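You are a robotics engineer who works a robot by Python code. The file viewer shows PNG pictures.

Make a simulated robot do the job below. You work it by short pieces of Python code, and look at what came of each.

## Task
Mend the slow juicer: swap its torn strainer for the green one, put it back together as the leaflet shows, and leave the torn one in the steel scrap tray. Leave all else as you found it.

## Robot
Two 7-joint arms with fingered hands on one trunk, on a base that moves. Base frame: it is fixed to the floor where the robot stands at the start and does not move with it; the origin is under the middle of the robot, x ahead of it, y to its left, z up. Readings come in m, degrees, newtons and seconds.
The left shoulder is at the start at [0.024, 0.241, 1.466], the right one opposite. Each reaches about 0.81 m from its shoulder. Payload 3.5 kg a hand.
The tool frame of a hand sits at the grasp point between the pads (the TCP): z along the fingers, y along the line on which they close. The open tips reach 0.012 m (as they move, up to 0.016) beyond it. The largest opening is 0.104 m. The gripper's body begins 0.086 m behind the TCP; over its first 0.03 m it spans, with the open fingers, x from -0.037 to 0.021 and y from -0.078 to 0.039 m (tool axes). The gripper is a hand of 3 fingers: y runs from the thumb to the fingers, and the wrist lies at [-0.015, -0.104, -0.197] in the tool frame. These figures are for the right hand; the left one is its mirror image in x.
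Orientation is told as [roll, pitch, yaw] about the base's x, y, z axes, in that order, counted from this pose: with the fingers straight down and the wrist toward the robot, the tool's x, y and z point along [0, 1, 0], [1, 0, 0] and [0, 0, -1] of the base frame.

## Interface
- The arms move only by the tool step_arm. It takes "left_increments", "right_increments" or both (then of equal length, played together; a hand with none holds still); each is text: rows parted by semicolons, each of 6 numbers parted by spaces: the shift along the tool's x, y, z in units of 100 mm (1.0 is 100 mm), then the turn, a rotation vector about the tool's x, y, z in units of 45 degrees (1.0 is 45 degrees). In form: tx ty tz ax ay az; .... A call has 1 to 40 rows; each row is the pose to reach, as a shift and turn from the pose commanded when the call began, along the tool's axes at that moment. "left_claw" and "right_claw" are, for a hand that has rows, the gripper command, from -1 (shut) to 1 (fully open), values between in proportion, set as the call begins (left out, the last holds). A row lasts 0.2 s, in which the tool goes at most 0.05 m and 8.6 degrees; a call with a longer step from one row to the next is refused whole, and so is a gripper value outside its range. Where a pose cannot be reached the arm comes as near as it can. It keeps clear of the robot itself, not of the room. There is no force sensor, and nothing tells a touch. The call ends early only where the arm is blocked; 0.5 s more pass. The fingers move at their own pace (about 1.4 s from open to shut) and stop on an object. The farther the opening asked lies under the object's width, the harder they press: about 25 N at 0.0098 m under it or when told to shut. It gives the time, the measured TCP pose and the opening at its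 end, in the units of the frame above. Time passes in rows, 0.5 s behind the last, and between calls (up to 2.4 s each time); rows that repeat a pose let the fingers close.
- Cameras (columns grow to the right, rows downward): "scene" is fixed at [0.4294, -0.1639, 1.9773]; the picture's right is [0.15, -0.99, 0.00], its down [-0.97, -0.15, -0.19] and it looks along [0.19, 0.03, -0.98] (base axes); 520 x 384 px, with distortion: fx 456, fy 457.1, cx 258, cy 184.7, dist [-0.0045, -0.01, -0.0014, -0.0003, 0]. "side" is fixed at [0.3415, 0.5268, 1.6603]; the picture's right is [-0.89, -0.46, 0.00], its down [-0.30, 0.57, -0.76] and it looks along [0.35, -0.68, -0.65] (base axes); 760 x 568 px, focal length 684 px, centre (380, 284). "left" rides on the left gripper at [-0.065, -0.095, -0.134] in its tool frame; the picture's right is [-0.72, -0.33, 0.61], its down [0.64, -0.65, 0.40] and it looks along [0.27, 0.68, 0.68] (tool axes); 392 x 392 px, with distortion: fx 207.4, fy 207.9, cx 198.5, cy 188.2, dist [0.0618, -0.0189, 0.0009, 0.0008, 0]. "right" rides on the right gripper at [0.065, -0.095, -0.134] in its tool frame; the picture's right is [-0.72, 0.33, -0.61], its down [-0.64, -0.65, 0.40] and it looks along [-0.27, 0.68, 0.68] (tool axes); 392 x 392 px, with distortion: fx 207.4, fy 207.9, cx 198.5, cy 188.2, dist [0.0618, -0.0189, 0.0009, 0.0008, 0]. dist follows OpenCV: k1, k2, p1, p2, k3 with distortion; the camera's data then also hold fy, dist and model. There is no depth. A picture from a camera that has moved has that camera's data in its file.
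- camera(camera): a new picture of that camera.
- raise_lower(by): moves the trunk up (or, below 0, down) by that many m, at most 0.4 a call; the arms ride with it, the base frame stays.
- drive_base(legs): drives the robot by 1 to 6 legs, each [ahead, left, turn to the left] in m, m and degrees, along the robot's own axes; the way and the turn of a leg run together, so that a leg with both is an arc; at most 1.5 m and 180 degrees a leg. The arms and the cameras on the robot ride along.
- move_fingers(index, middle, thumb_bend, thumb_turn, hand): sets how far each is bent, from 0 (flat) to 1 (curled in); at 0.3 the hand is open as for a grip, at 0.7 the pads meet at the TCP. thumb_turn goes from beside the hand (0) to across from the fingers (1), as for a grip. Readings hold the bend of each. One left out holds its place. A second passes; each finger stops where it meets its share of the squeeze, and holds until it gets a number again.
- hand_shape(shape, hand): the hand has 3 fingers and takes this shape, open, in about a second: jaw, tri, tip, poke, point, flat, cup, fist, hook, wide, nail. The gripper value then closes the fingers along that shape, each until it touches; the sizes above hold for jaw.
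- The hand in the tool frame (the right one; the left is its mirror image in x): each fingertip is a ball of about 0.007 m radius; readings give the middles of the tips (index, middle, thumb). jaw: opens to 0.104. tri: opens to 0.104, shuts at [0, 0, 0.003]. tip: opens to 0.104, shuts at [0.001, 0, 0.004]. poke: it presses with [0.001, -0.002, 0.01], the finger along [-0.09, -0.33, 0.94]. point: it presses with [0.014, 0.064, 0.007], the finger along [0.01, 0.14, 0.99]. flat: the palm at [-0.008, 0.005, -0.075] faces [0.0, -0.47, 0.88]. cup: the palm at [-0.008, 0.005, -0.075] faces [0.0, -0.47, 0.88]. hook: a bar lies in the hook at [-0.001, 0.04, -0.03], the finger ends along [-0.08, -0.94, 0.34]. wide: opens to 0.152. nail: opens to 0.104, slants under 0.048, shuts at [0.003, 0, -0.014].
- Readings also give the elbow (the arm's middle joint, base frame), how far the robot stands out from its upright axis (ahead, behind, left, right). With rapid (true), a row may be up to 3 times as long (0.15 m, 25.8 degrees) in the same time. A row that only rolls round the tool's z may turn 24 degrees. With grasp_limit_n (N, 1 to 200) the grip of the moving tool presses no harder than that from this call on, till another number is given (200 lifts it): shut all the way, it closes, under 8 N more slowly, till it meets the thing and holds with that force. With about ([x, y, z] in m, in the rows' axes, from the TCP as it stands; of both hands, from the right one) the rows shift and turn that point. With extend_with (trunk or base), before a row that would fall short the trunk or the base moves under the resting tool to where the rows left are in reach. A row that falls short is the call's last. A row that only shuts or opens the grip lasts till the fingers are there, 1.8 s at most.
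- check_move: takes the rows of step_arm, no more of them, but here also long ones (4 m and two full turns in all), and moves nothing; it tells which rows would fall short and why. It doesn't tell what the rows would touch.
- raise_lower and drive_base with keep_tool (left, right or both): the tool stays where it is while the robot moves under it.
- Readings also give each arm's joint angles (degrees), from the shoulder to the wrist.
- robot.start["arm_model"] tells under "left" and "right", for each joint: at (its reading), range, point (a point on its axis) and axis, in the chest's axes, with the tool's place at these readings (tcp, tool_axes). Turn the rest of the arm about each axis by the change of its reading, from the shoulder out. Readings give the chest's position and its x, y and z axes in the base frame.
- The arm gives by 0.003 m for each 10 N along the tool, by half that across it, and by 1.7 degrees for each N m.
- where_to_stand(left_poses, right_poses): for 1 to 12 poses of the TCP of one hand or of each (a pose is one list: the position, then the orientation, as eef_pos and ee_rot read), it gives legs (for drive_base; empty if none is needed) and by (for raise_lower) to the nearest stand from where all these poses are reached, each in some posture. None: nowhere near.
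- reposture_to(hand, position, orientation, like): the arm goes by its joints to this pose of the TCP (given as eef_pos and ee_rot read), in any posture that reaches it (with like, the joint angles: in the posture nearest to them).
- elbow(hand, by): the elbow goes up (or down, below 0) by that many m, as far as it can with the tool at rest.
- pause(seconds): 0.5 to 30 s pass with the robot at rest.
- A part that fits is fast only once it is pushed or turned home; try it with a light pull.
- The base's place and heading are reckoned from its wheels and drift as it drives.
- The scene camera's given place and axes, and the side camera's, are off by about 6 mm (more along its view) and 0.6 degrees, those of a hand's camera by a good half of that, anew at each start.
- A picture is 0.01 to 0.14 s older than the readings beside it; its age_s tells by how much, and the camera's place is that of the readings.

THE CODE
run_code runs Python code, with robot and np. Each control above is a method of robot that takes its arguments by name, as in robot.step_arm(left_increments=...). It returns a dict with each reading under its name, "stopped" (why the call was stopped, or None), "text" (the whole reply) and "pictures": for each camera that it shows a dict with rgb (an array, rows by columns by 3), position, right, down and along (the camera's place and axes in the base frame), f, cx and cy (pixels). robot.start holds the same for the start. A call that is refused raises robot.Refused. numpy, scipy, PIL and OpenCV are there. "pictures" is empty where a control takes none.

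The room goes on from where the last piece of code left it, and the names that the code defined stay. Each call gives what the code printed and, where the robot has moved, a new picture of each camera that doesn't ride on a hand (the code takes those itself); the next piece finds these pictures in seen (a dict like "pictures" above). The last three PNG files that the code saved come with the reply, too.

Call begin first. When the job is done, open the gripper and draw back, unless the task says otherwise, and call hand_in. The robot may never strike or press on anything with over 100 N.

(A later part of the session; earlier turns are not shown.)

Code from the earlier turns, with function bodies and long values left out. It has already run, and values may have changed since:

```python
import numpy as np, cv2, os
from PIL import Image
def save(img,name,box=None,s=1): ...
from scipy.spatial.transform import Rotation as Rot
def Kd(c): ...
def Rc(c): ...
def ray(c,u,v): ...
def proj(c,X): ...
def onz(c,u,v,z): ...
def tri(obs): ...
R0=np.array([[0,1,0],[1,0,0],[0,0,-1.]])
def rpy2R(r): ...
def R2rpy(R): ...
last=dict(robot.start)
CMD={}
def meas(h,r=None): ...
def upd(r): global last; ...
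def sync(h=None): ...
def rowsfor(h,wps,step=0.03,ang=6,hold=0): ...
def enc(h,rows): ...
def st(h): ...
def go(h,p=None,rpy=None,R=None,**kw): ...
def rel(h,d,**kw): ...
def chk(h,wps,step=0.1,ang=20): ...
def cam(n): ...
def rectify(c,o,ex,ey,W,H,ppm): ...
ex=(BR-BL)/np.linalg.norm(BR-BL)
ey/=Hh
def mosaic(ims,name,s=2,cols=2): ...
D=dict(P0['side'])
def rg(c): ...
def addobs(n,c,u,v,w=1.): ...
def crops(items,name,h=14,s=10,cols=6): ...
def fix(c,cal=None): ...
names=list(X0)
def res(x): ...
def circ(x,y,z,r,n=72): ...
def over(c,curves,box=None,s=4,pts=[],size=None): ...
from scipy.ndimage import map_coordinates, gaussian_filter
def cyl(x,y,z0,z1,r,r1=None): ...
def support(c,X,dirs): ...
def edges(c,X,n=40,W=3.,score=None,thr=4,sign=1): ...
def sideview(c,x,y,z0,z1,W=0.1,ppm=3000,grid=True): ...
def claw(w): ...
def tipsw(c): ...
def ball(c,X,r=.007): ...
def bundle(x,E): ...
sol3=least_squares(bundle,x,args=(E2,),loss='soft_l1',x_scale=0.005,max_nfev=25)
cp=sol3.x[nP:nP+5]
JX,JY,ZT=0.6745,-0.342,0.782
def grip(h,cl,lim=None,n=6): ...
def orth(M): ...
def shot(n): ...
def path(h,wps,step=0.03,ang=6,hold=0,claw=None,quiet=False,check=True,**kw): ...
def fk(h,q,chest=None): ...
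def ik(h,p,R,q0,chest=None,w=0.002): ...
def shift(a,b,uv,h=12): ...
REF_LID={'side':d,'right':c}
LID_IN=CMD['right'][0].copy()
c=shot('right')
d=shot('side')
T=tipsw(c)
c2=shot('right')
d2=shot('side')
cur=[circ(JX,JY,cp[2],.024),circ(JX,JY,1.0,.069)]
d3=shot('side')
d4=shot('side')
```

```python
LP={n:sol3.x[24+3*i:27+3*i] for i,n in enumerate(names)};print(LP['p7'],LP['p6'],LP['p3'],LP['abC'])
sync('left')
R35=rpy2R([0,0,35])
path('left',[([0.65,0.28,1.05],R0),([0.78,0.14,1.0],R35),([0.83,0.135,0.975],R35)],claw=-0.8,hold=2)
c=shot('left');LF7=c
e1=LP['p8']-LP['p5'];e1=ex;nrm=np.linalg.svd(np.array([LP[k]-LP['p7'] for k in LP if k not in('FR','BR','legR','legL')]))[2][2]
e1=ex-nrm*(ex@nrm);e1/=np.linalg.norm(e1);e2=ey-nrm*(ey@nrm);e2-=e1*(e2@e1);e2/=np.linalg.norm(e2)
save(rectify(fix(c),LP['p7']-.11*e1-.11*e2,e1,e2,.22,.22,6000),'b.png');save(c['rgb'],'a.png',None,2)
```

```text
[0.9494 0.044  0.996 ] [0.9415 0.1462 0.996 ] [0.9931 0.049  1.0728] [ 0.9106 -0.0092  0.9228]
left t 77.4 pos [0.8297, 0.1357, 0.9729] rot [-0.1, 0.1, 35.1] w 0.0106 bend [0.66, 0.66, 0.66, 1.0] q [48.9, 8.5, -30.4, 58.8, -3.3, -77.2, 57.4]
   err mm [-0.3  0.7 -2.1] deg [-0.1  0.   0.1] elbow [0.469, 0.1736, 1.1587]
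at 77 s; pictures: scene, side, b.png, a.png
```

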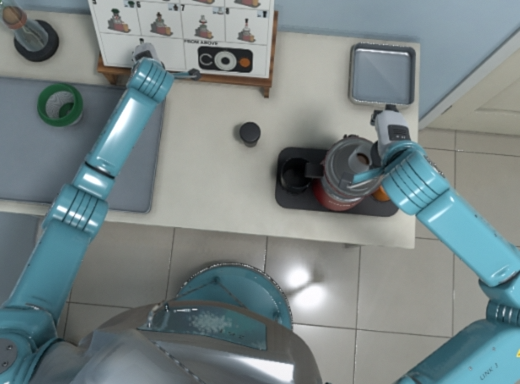

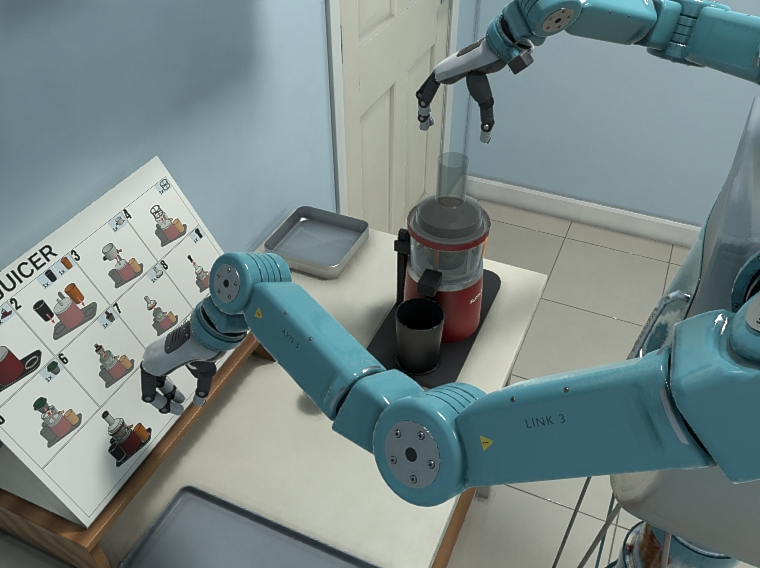

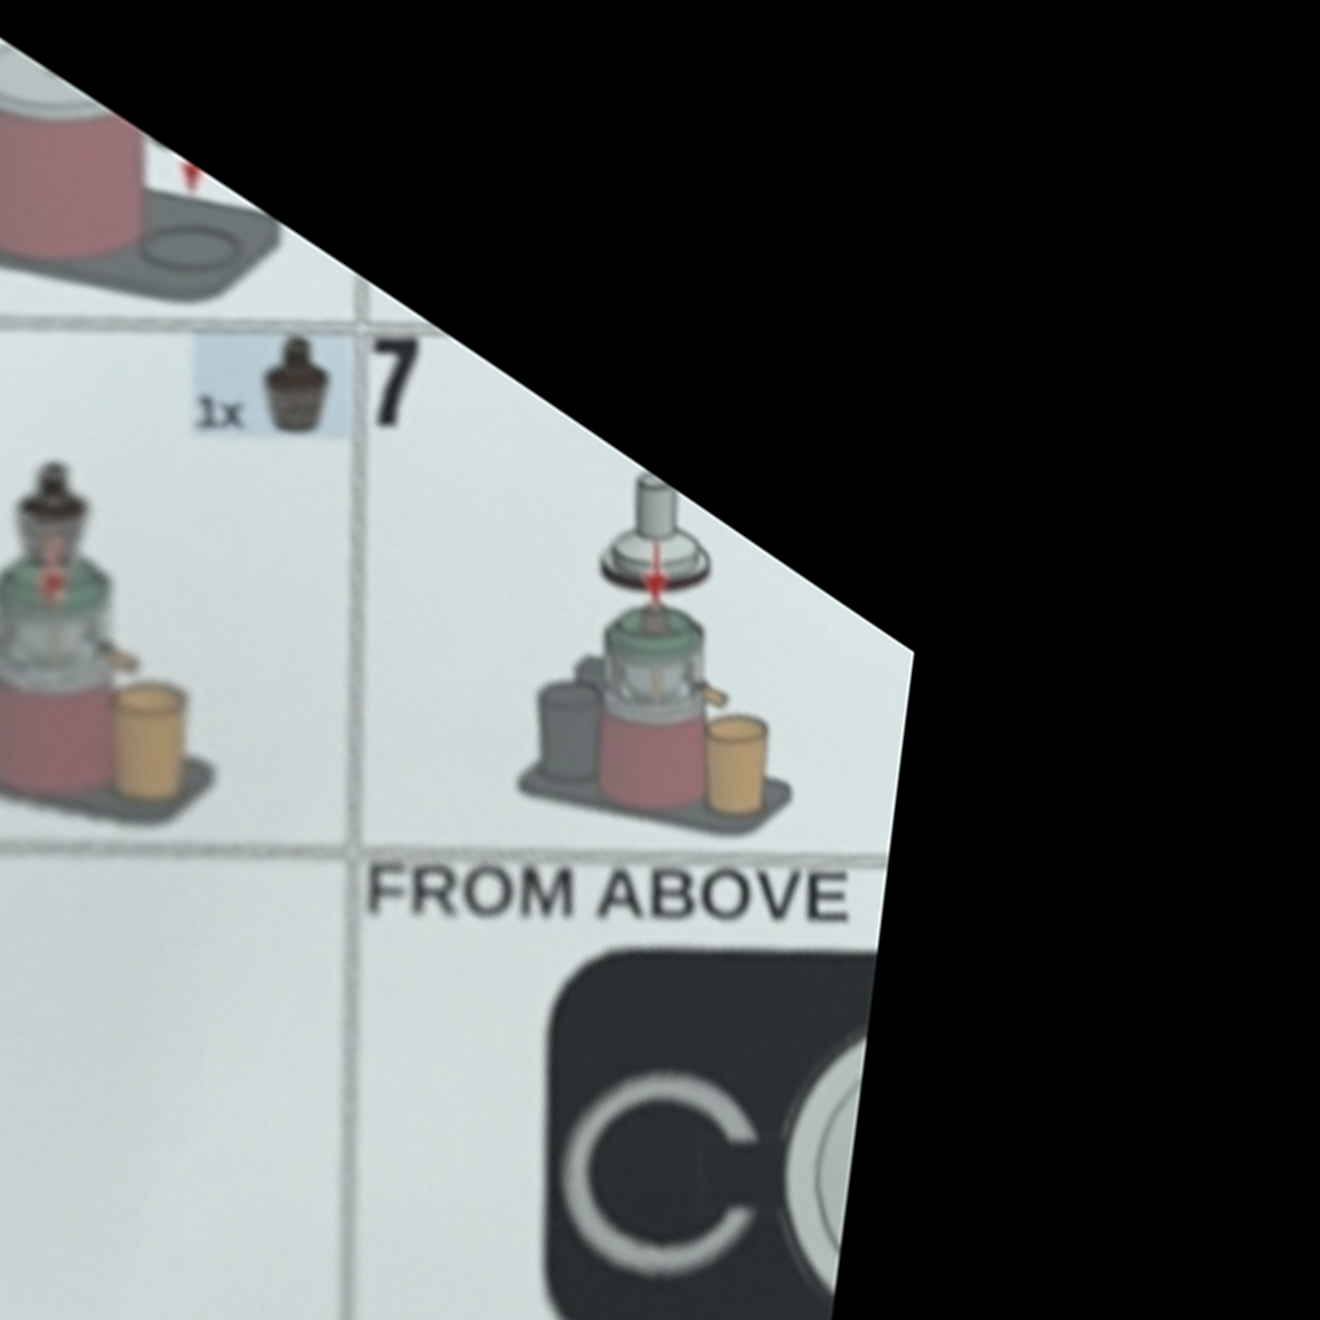

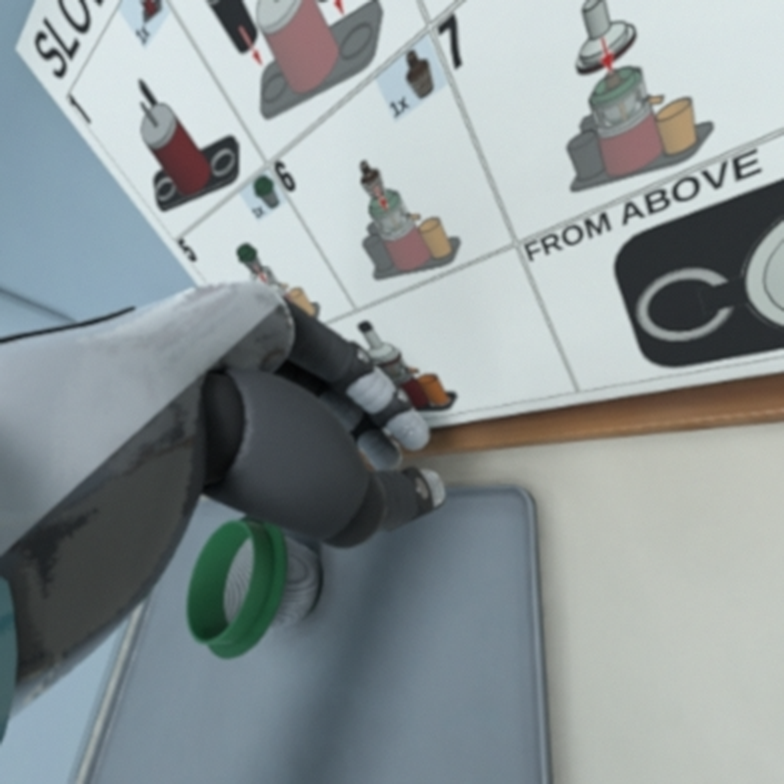

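```python
path('left',[([0.76,0.15,1.0],R35),([0.60,0.33,0.98],R0)],quiet=True)
go('right',[JX-.001,JY+.002,1.102],[0,0,0],step=.012,hold=2,quiet=True)
grip('right',-1,12)
dA=shot('side');cA=shot('right')
def yaw_about(h,ctr,deg,n=None):
    p,R=CMD[h];n=n or int(np.ceil(abs(deg)/2));w=[]
    for i in range(1,n+1):
        Q=Rot.from_euler('z',deg*i/n,degrees=True).as_matrix();cc=np.array([ctr[0],ctr[1],p[2]])
        w.append((cc+Q@(p-cc),Q@R))
    return w
def bowlshift(a,b): return {nm:shift(a,b,uv,h) for nm,uv,h in [('spout',(420,285),6),('fork',(399,245),7),('ring',(440,246),8),('text',(476,297),9),('wiper',(438,258),6),('plate',(440,382),10)]}
CT=[JX-.001,JY+.0005]
for k in range(3):
    path('right',yaw_about('right',CT,3),hold=2)
    d=shot('side');print(last['right_fingertips'],bowlshift(dA,d))
c=shot('right')
mosaic([over(k,cur,size=780) for k in (cA,c)],'a.png',1,2)
```

```text
right t 85.2 pos [0.6748, -0.3408, 1.1033] rot [0.0, 0.1, 0.0] w 0.0393 bend [0.55, 0.55, 0.54, 1.0] q [60.4, 56.0, -60.3, 119.9, 44.9, -80.3, 57.7]
   err mm [ 1.3 -0.8  1.3] deg [0.  0.1 0. ] elbow [0.4034, -0.573, 1.2565]
   tips [[0.0054, 0.0261, 0.0038], [-0.011, 0.0264, 0.0043], [0.0004, -0.0291, 0.0031]]
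right t 86.2 pos [0.6748, -0.3408, 1.1033] rot [-0.2, 0.1, 2.5] w 0.0393 bend [0.55, 0.55, 0.54, 1.0] q [60.3, 56.6, -60.1, 119.6, 46.1, -78.5, 54.9]
   err mm [ 1.4 -0.8  1.3] deg [-0.2  0.1 -0.5] elbow [0.4006, -0.5746, 1.2562]
[[0.0054, 0.0261, 0.0038], [-0.0111, 0.0262, 0.0042], [0.0006, -0.0301, 0.003]] {'spout': array([0.12, 0.11], dtype=float32), 'fork': array([0.02, 0.09], dtype=float32), 'ring': array([-0.03,  0.15], dtype=float32), 'text': array([ 0.  , -0.02], dtype=float32), 'wiper': array([0.08, 0.43], dtype=float32), 'plate': array([-0.03, -0.02], dtype=float32)}
right t 87.1 pos [0.6747, -0.3406, 1.1034] rot [-0.3, 0.2, 5.4] w 0.0394 bend [0.55, 0.55, 0.54, 1.0] q [60.3, 57.3, -60.0, 119.4, 47.5, -76.5, 51.7]
   err mm [ 1.4 -0.6  1.4] deg [-0.3  0.2 -0.6] elbow [0.3972, -0.5786, 1.2578]
[[0.0053, 0.0267, 0.004], [-0.0111, 0.0262, 0.0042], [0.0025, -0.0301, 0.0029]] {'spout': array([0.12, 0.12], dtype=float32), 'fork': array([0.04, 0.01], dtype=float32), 'ring': array([-0.22,  0.11], dtype=float32), 'text': array([-0.02,  0.01], dtype=float32), 'wiper': array([0.14, 0.36], dtype=float32), 'plate': array([-0.02,  0.02], dtype=float32)}
right t 88.2 pos [0.6747, -0.3405, 1.1034] rot [0.1, 0.0, 8.3] w 0.0386 bend [0.55, 0.55, 0.55, 1.0] q [60.1, 58.1, -59.7, 119.0, 49.2, -74.2, 48.5]
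   err mm [ 1.4 -0.5  1.4] deg [ 0.1  0.  -0.7] elbow [0.3939, -0.5796, 1.2634]
[[0.0053, 0.0267, 0.004], [-0.0115, 0.0257, 0.0051], [0.0025, -0.0301, 0.0029]] {'spout': array([0.44, 0.3 ], dtype=float32), 'fork': array([0.08, 0.09], dtype=float32), 'ring': array([ 0.64, -0.03], dtype=float32), 'text': array([-0.03,  0.02], dtype=float32), 'wiper': array([ 0.33, -0.03], dtype=float32), 'plate': array([-0.01, -0.01], dtype=float32)}
at 88 s; pictures: scene, side, a.png
```

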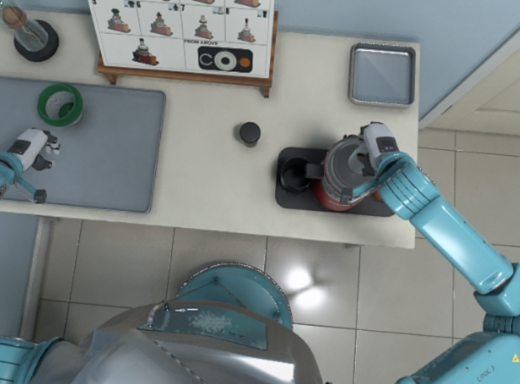

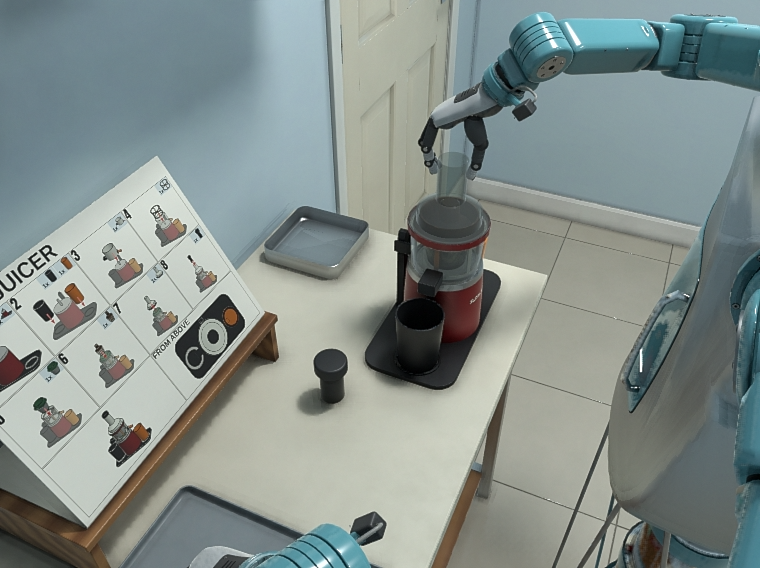

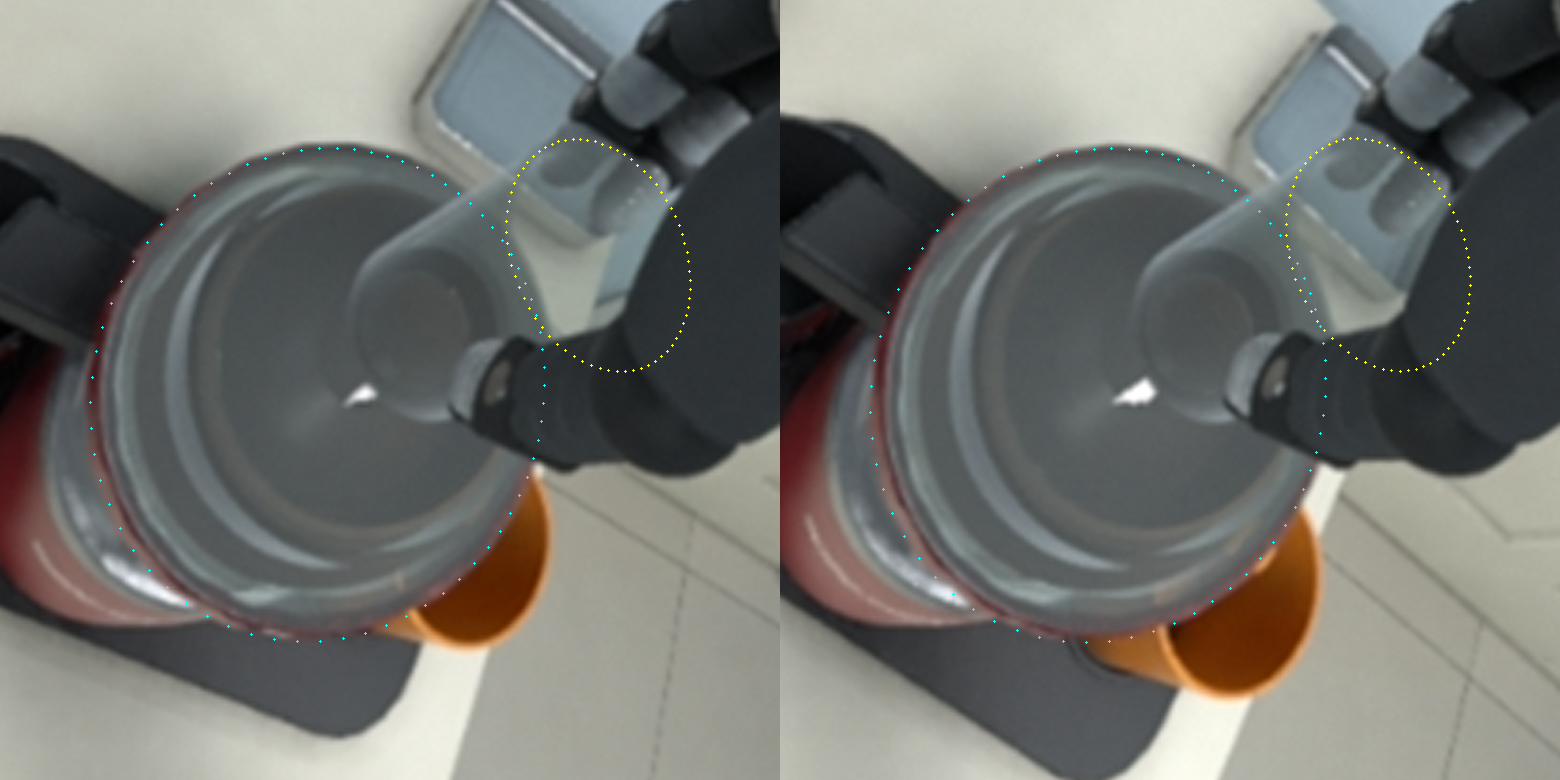

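```python
def avg(n,k=6):
    cs=[shot(n) for _ in range(k)];c=dict(cs[0]);c['rgb']=np.mean([x['rgb'] for x in cs],0).round().astype('u1');return c
def unroll(c,r,z0,z1,a0,a1,ppd=9,ppm=7000,ctr=None):
    ctr=ctr if ctr is not None else (JX-.001,JY)
    A,Z=np.meshgrid(np.radians(np.arange(a0,a1,1/ppd)),np.arange(z1,z0,-1/ppm))
    X=np.stack([ctr[0]+r*np.cos(A),ctr[1]+r*np.sin(A),Z],-1)
    p=proj(fix(c),X.reshape(-1,3)).reshape(*A.shape,2).astype('f4')
    return cv2.remap(c['rgb'],p[...,0],p[...,1],cv2.INTER_CUBIC)
dB=avg('side')
ims=[np.clip(unroll(k,.0685,.988,1.016,30,195).astype(float)*1.9,0,255).astype('u1') for k in (D,REF_LID['side'],d4,dA,dB)]
Image.fromarray(np.vstack(ims)).save('a.png')
```

```text
at 88 s; pictures: a.png
```

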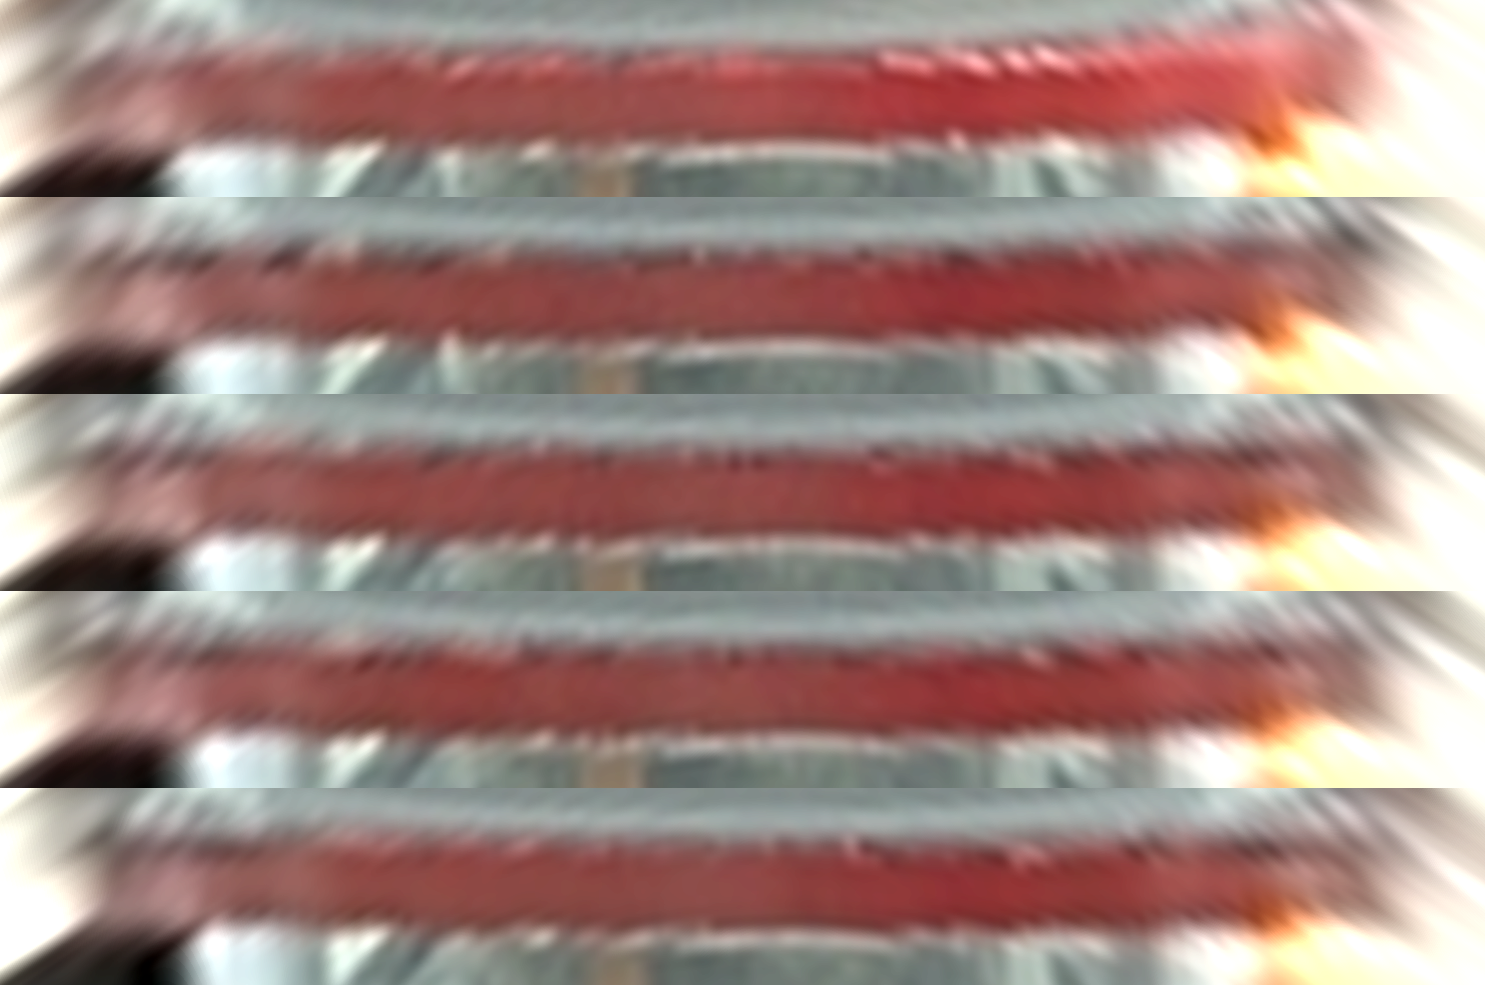

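```python
def twistlog(deg,n):
    for k in range(n):
        path('right',yaw_about('right',CT,deg),hold=2,quiet=True)
        d=shot('side');b=bowlshift(dA,d)
        print(round(R2rpy(CMD['right'][1])[2],1),last['right_ee_rot'],last['right_eef_pos'],last['right_width'],last['right_fingertips'],b['spout'],b['fork'],b['plate'])
    return d
d=twistlog(4,5)
c=shot('right')
mosaic([over(k,cur,size=780) for k in (c,d)],'a.png',1,2)
```

```text
13.0 [0.0, -0.1, 12.3] [0.6755, -0.3414, 1.1042] 0.0381 [[0.0058, 0.0252, 0.0034], [-0.0108, 0.0255, 0.0057], [0.001, -0.0294, 0.0033]] [0.84 0.45] [0.14 0.1 ] [ 0.02 -0.01]
17.0 [-0.1, 0.1, 16.3] [0.6755, -0.3409, 1.1041] 0.0383 [[0.0058, 0.0252, 0.0034], [-0.0108, 0.0255, 0.0057], [0.0001, -0.0299, 0.0026]] [0.82 0.41] [0.14 0.12] [-0.02  0.02]
21.0 [0.2, 0.0, 20.6] [0.6735, -0.3394, 1.1018] 0.0381 [[0.0058, 0.0252, 0.0034], [-0.0102, 0.0263, 0.0045], [-0.0019, -0.0312, 0.0029]] [0.81 0.38] [0.15 0.13] [0.02 0.02]
25.0 [0.1, -0.1, 24.4] [0.6737, -0.3396, 1.1018] 0.0385 [[0.0058, 0.0252, 0.0034], [-0.0109, 0.0269, 0.0045], [-0.0014, -0.0301, 0.0032]] [0.79 0.36] [0.15 0.13] [0.01 0.01]
29.0 [0.0, -0.1, 28.8] [0.6735, -0.3397, 1.102] 0.0384 [[0.0058, 0.0252, 0.0034], [-0.0109, 0.0269, 0.0045], [-0.0014, -0.0301, 0.0032]] [0.79 0.38] [0.14 0.14] [0.05 0.01]
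at 93 s; pictures: scene, side, a.png
```

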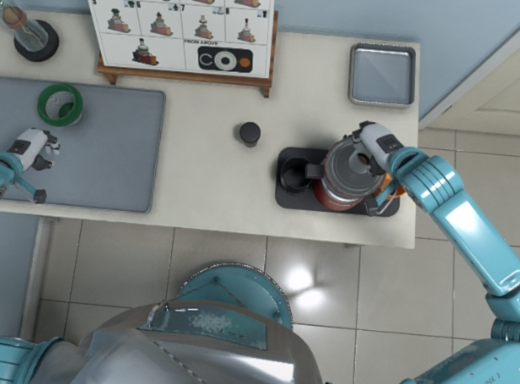

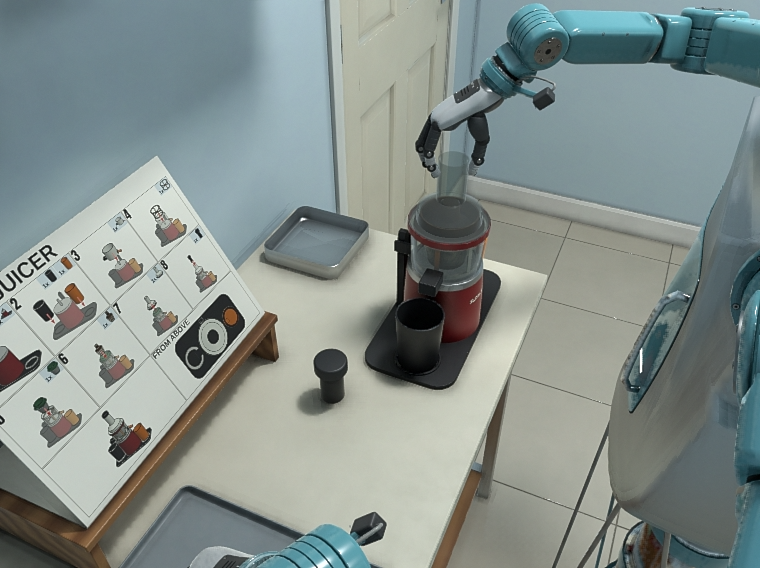

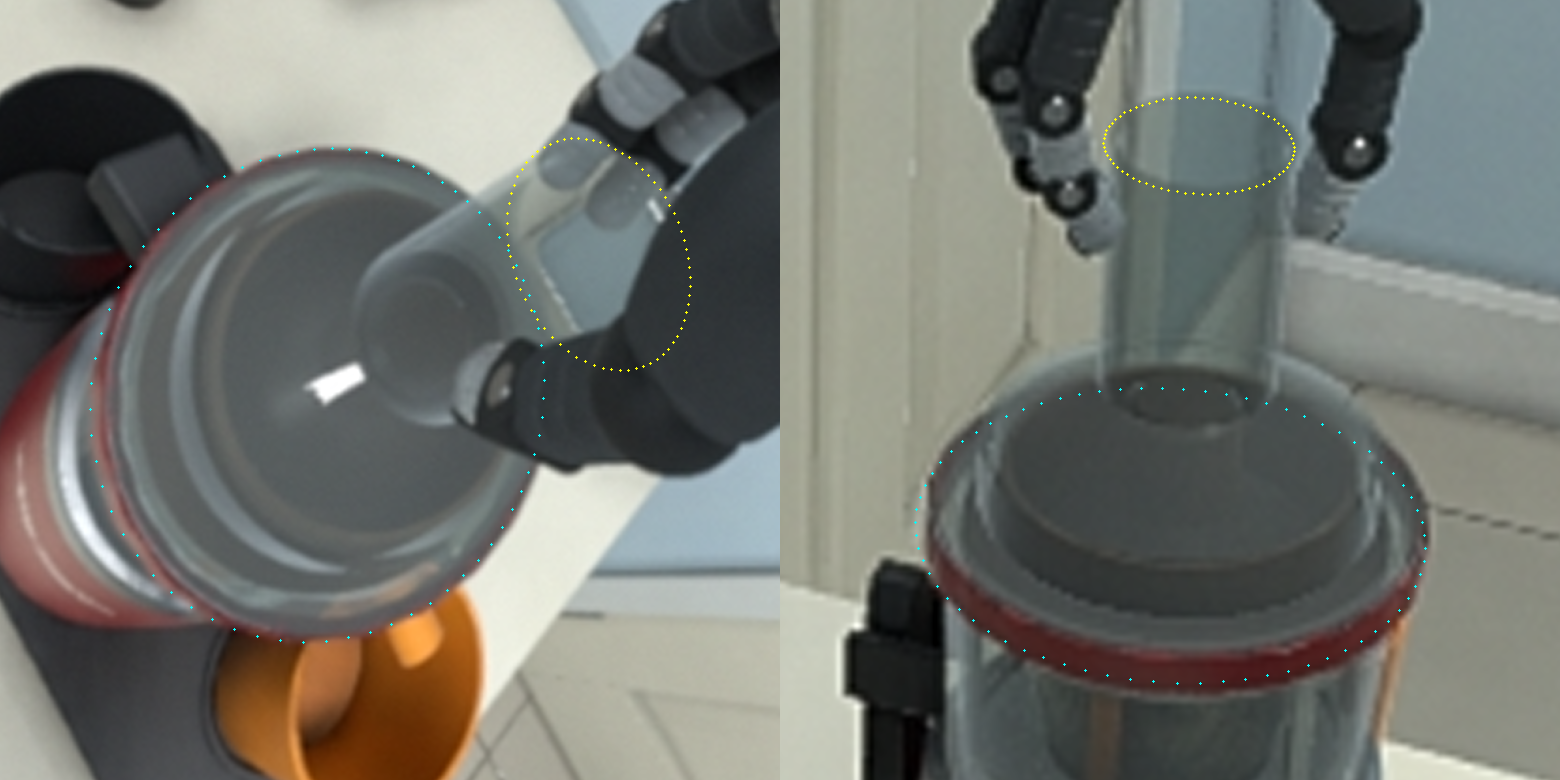

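```python
dC=shot('side');cC=shot('right');LID_OPEN=(CMD['right'][0].copy(),CMD['right'][1].copy())
rel('right',[0,0,.008],step=.003,hold=2)
d=shot('side');print(bowlshift(dC,d))
mosaic([over(k,[],box=(385,180,505,330),s=6.5) for k in (dC,d)],'a.png',1,2)
```

```text
right t 94.0 pos [0.6756, -0.3419, 1.1098] rot [0.1, -0.1, 28.8] w 0.0379 bend [0.55, 0.55, 0.54, 1.0] q [60.7, 61.2, -58.6, 114.1, 65.2, -63.5, 20.9]
   err mm [ 2.8 -1.7 -0.2] deg [ 0.1 -0.  -0.2] elbow [0.3816, -0.5908, 1.2685]
{'spout': array([-0.5 , -0.73], dtype=float32), 'fork': array([-0.05, -1.66], dtype=float32), 'ring': array([ 0.57, -2.07], dtype=float32), 'text': array([ 0., -0.], dtype=float32), 'wiper': array([ 0.21, -1.81], dtype=float32), 'plate': array([-0.,  0.], dtype=float32)}
at 94 s; pictures: scene, side, a.png
```

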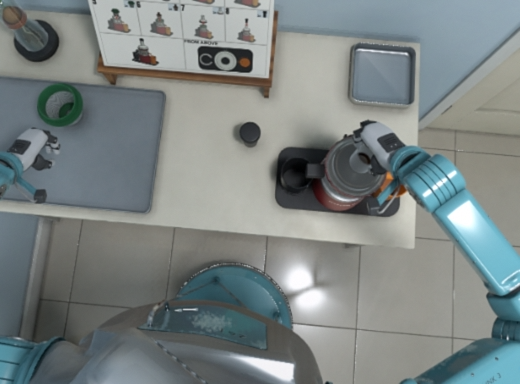

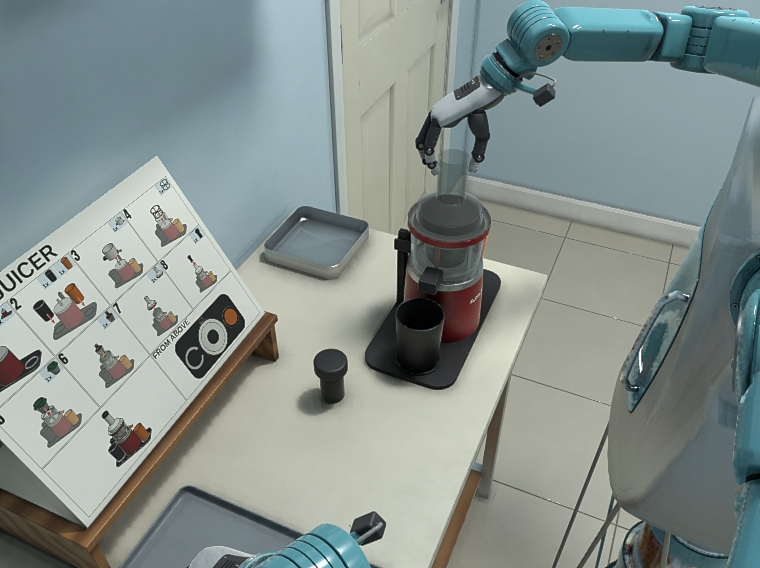

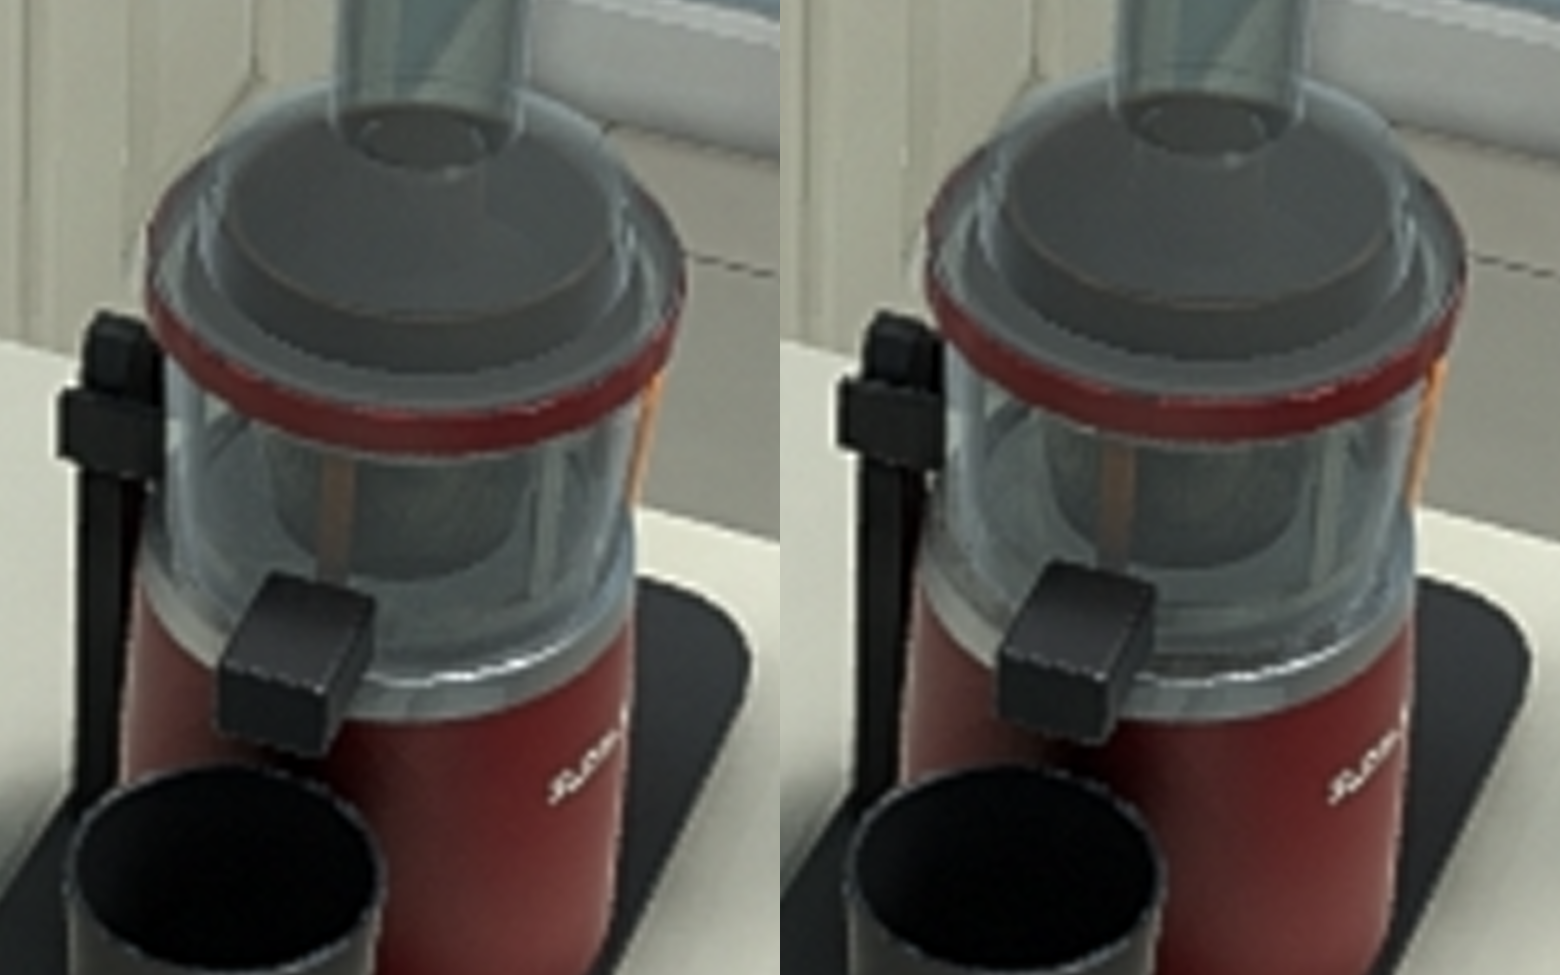

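```python
go('right',LID_OPEN[0]+[0,0,-.001],step=.003,hold=2)
d=shot('side');print(bowlshift(dC,d))
def ringprof(c,z=1.004,r0=.0675,a0=-40,a1=110):
    cf=fix(c);A=np.arange(a0,a1,.5);rr=np.arange(r0-.006,r0+.006,.0001)
    g=c['rgb'].astype(float)[...,1];out=[]
    for a in np.radians(A):
        X=np.c_[JX-.001+rr*np.cos(a),JY+rr*np.sin(a),np.full(len(rr),z)];p=proj(cf,X)
        pr=map_coordinates(g,[p[:,1],p[:,0]],order=3);gr=np.gradient(gaussian_filter(pr,4,mode='nearest'));i=np.argmax(gr)
        w=np.clip(gr-gr[i]*.5,0,None);out.append(((w*rr).sum()/max(w.sum(),1e-9),gr[i]))
    return A,np.array(out)
import matplotlib
```

```text
right t 95.4 pos [0.6735, -0.3392, 1.103] rot [0.0, -0.2, 28.9] w 0.0391 bend [0.55, 0.55, 0.55, 1.0] q [60.0, 61.2, -58.8, 113.9, 64.5, -62.6, 20.8]
   err mm [0.7 1.  2. ] deg [ 0.1 -0.2 -0.1] elbow [0.3825, -0.5896, 1.2675]
{'spout': array([-0.19, -0.16], dtype=float32), 'fork': array([-0.16, -0.1 ], dtype=float32), 'ring': array([ 0.03, -0.18], dtype=float32), 'text': array([ 0., -0.], dtype=float32), 'wiper': array([-0.23, -0.25], dtype=float32), 'plate': array([0.02, 0.01], dtype=float32)}
Traceback (most recent call last):
  File "code37", line 11, in <module>
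    import matplotlib
ModuleNotFoundError: No module named 'matplotlib'
at 95 s; pictures: scene, side
```

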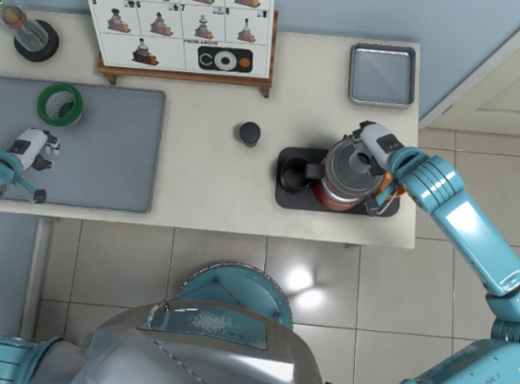

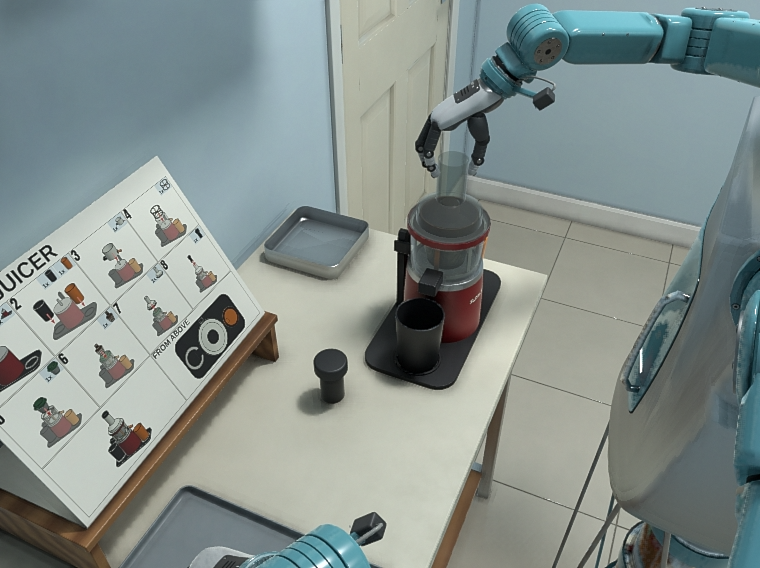

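```python
cE=avg('right')
def plot(curves,name,W=1400,H=220,ys=1):
    im=np.full((H*len(curves),W,3),255,'u1')
    for i,(x,y) in enumerate(curves):
        pts=np.c_[(x-x.min())/(x.max()-x.min())*(W-1),H*(i+.5)-np.clip(y/ys,-1,1)*H*.48].astype('i4');cv2.polylines(im,[pts],False,(0,0,0),1)
        for t in np.arange(np.ceil(x.min()/10)*10,x.max(),10):
            u=int((t-x.min())/(x.max()-x.min())*(W-1));cv2.line(im,(u,H*i),(u,H*i+H),(200,200,255),1);cv2.putText(im,str(int(t)),(u,H*i+12),0,.4,(255,0,0),1)
    Image.fromarray(im).save(name)
cs=[]
for k in (REF_LID['right'],REF_LID['grip'],cA,cC,cE):
    A,o=ringprof(k,a0=-25,a1=65);r=o[:,0]*1000;r=r-np.polyval(np.polyfit(A,r,4),A);cs.append((A,r))
    sp=[(N,np.mean(r*np.exp(-1j*N*np.radians(A)))*2) for N in (12,16,20,24,28,32,36,40,48,64)]
    print([(N,round(abs(v),2),round(-np.degrees(np.angle(v))/N,1)) for N,v in sp])
plot(cs,'a.png',ys=.6)
```

```text
[(12, np.float64(0.03), np.float64(14.8)), (16, np.float64(0.06), np.float64(-4.5)), (20, np.float64(0.03), np.float64(-6.7)), (24, np.float64(0.2), np.float64(4.7)), (28, np.float64(0.05), np.float64(-5.8)), (32, np.float64(0.04), np.float64(-5.3)), (36, np.float64(0.01), np.float64(0.8)), (40, np.float64(0.05), np.float64(-3.3)), (48, np.float64(0.04), np.float64(2.9)), (64, np.float64(0.02), np.float64(-2.4))]
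[(12, np.float64(0.25), np.float64(14.0)), (16, np.float64(0.23), np.float64(10.0)), (20, np.float64(0.26), np.float64(6.8)), (24, np.float64(0.33), np.float64(5.3)), (28, np.float64(0.11), np.float64(5.5)), (32, np.float64(0.21), np.float64(3.8)), (36, np.float64(0.21), np.float64(3.1)), (40, np.float64(0.21), np.float64(2.2)), (48, np.float64(0.19), np.float64(1.4)), (64, np.float64(0.28), np.float64(0.5))]
[(12, np.float64(0.19), np.float64(13.5)), (16, np.float64(0.13), np.float64(8.3)), (20, np.float64(0.1), np.float64(6.3)), (24, np.float64(0.2), np.float64(5.5)), (28, np.float64(0.07), np.float64(-3.7)), (32, np.float64(0.07), np.float64(4.4)), (36, np.float64(0.1), np.float64(3.1)), (40, np.float64(0.11), np.float64(3.0)), (48, np.float64(0.16), np.float64(1.7)), (64, np.float64(0.21), np.float64(1.2))]
[(12, np.float64(0.6), np.float64(12.1)), (16, np.float64(0.62), np.float64(4.7)), (20, np.float64(0.7), np.float64(0.8)), (24, np.float64(0.73), np.float64(-2.0)), (28, np.float64(0.54), np.float64(-4.0)), (32, np.float64(0.13), np.float64(4.5)), (36, np.float64(0.27), np.float64(0.5)), (40, np.float64(0.29), np.float64(-1.6)), (48, np.float64(0.2), np.float64(2.3)), (64, np.float64(0.36), np.float64(2.0))]
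[(12, np.float64(0.68), np.float64(12.0)), (16, np.float64(0.76), np.float64(5.3)), (20, np.float64(0.69), np.float64(1.4)), (24, np.float64(0.75), np.float64(-1.8)), (28, np.float64(0.55), np.float64(-4.0)), (32, np.float64(0.21), np.float64(5.1)), (36, np.float64(0.24), np.float64(1.0)), (40, np.float64(0.29), np.float64(-1.4)), (48, np.float64(0.38), np.float64(2.7)), (64, np.float64(0.29), np.float64(1.9))]
at 95 s; pictures: a.png
```

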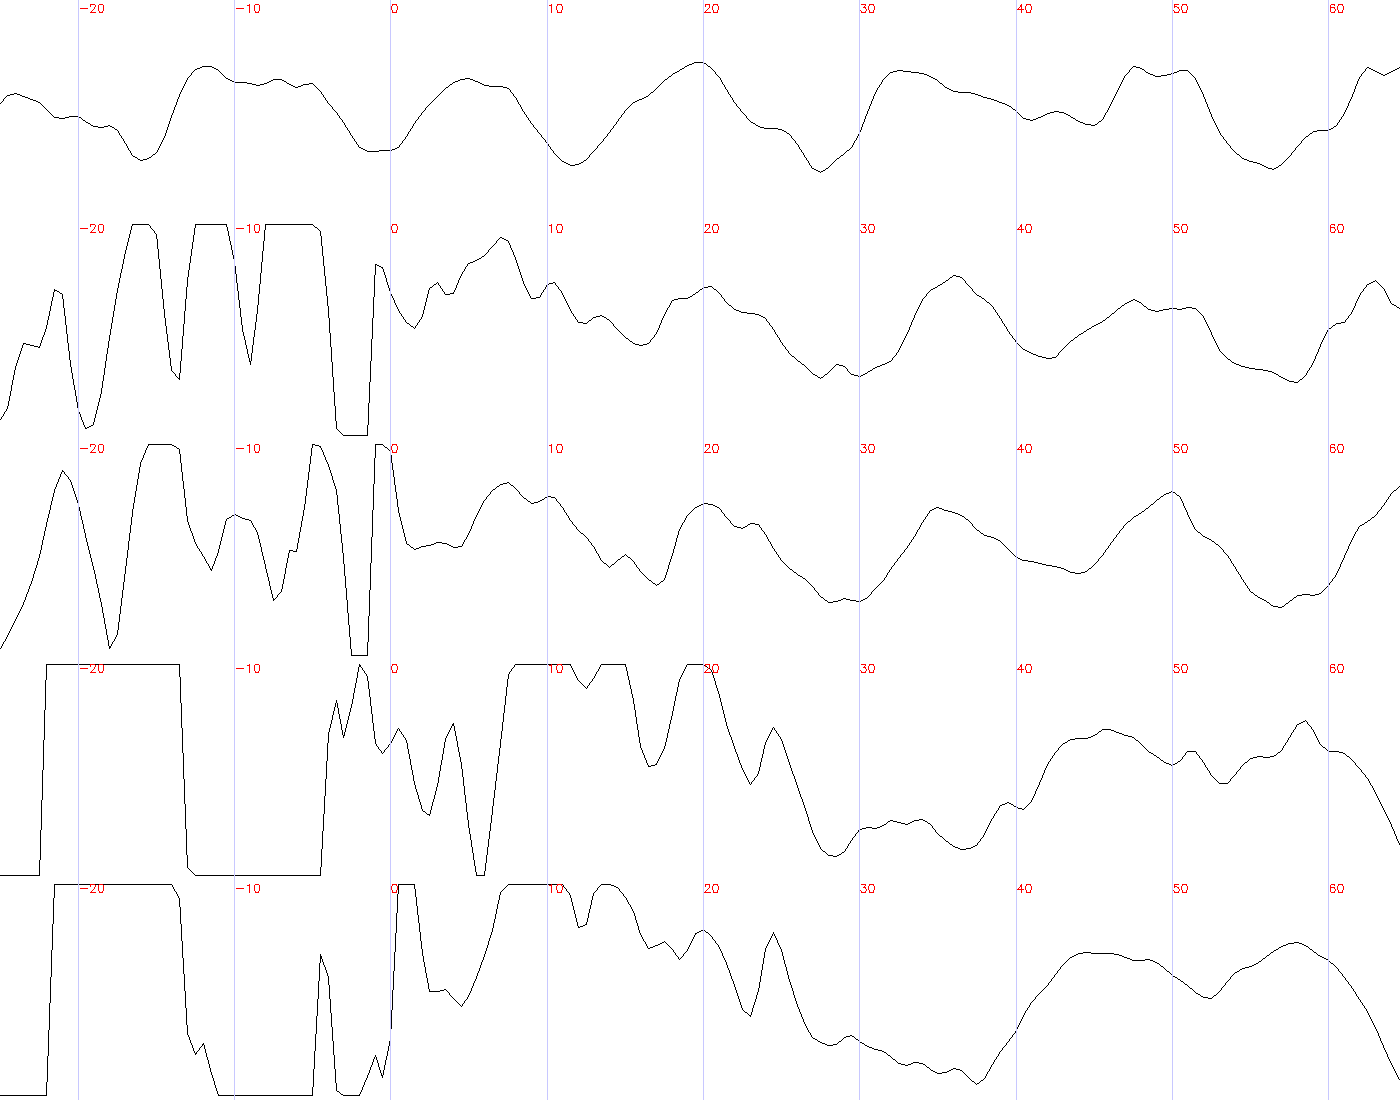

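```python
def phase(c,a0,a1):
    A,o=ringprof(c,a0=a0,a1=a1);r=o[:,0]*1000;B=np.c_[np.ones_like(A),A,A**2,np.cos(np.radians(24*A)),np.sin(np.radians(24*A))]
    k=np.linalg.lstsq(B,r,rcond=None)[0];return round(np.degrees(np.arctan2(k[4],k[3]))/24%15,1),round(np.hypot(k[3],k[4]),2),round(np.std(r-B@k),2)
print(phase(cA,8,62),phase(cE,30,64),phase(cE,38,80))
go('right',LID_OPEN[0],quiet=True)
for k in range(5):
    d=twistlog(4,1);c=shot('right');y=R2rpy(CMD['right'][1])[2];print('    phase',phase(c,y+3,y+35),phase(c,y-55,y-25))
dC=shot('side');LID_OPEN=(CMD['right'][0].copy(),CMD['right'][1].copy())
rel('right',[0,0,.007],step=.003,hold=2)
d=shot('side');print(bowlshift(dC,d))
mosaic([over(k,[],box=(385,180,505,330),s=6.5) for k in (dC,d)],'a.png',1,2)
```

```text
(np.float64(5.8), np.float64(0.21), np.float64(0.11)) (np.float64(14.6), np.float64(0.2), np.float64(0.03)) (np.float64(14.9), np.float64(0.19), np.float64(0.04))
33.0 [0.0, -0.2, 33.0] [0.6734, -0.3396, 1.1032] 0.0386 [[0.0049, 0.0269, 0.0047], [-0.0118, 0.0252, 0.0053], [0.0011, -0.0294, 0.0028]] [0.57 0.23] [-0.05  0.05] [0.05 0.03]
    phase (np.float64(1.0), np.float64(0.22), np.float64(0.05)) (np.float64(3.7), np.float64(0.84), np.float64(1.39))
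37.0 [-0.1, -0.4, 37.0] [0.6732, -0.3406, 1.1035] 0.0389 [[0.0054, 0.026, 0.0035], [-0.0127, 0.027, 0.0053], [0.0004, -0.0296, 0.0033]] [0.56 0.24] [-0.05  0.07] [0.05 0.02]
    phase (np.float64(6.3), np.float64(0.24), np.float64(0.04)) (np.float64(8.4), np.float64(1.06), np.float64(1.5))
41.0 [0.3, 0.1, 40.8] [0.6733, -0.3406, 1.1035] 0.0397 [[0.0066, 0.0268, 0.0041], [-0.0105, 0.0262, 0.0037], [0.0004, -0.0296, 0.0033]] [0.55 0.22] [-0.05  0.07] [0.02 0.02]
    phase (np.float64(11.8), np.float64(0.19), np.float64(0.04)) (np.float64(9.0), np.float64(0.85), np.float64(1.45))
45.0 [0.3, 0.0, 45.0] [0.6734, -0.3406, 1.1038] 0.0394 [[0.0066, 0.0268, 0.0041], [-0.0113, 0.0258, 0.0047], [0.0004, -0.0296, 0.0033]] [0.59 0.22] [-0.04  0.03] [0.01 0.02]
    phase (np.float64(0.3), np.float64(0.23), np.float64(0.03)) (np.float64(13.6), np.float64(0.89), np.float64(1.32))
49.0 [0.1, -0.1, 48.8] [0.6727, -0.3409, 1.1037] 0.0396 [[0.0066, 0.0268, 0.0041], [-0.0105, 0.027, 0.004], [0.0004, -0.0296, 0.0033]] [0.57 0.24] [-0.06  0.03] [0.02 0.01]
    phase (np.float64(3.9), np.float64(0.2), np.float64(0.04)) (np.float64(2.3), np.float64(0.96), np.float64(1.48))
right t 102.8 pos [0.6733, -0.341, 1.1076] rot [0.3, 0.0, 49.0] w 0.0393 bend [0.56, 0.55, 0.55, 1.0] q [62.6, 60.6, -59.3, 105.8, 83.5, -61.1, -9.8]
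   err mm [ 0.9 -0.5 -1.4] deg [ 0.2  0.2 -0. ] elbow [0.3863, -0.5884, 1.2743]
{'spout': array([-0.12, -0.46], dtype=float32), 'fork': array([ 0.23, -1.1 ], dtype=float32), 'ring': array([ 0.45, -1.36], dtype=float32), 'text': array([ 0., -0.], dtype=float32), 'wiper': array([ 0.51, -1.42], dtype=float32), 'plate': array([ 0., -0.], dtype=float32)}
at 103 s; pictures: scene, side, a.png
```

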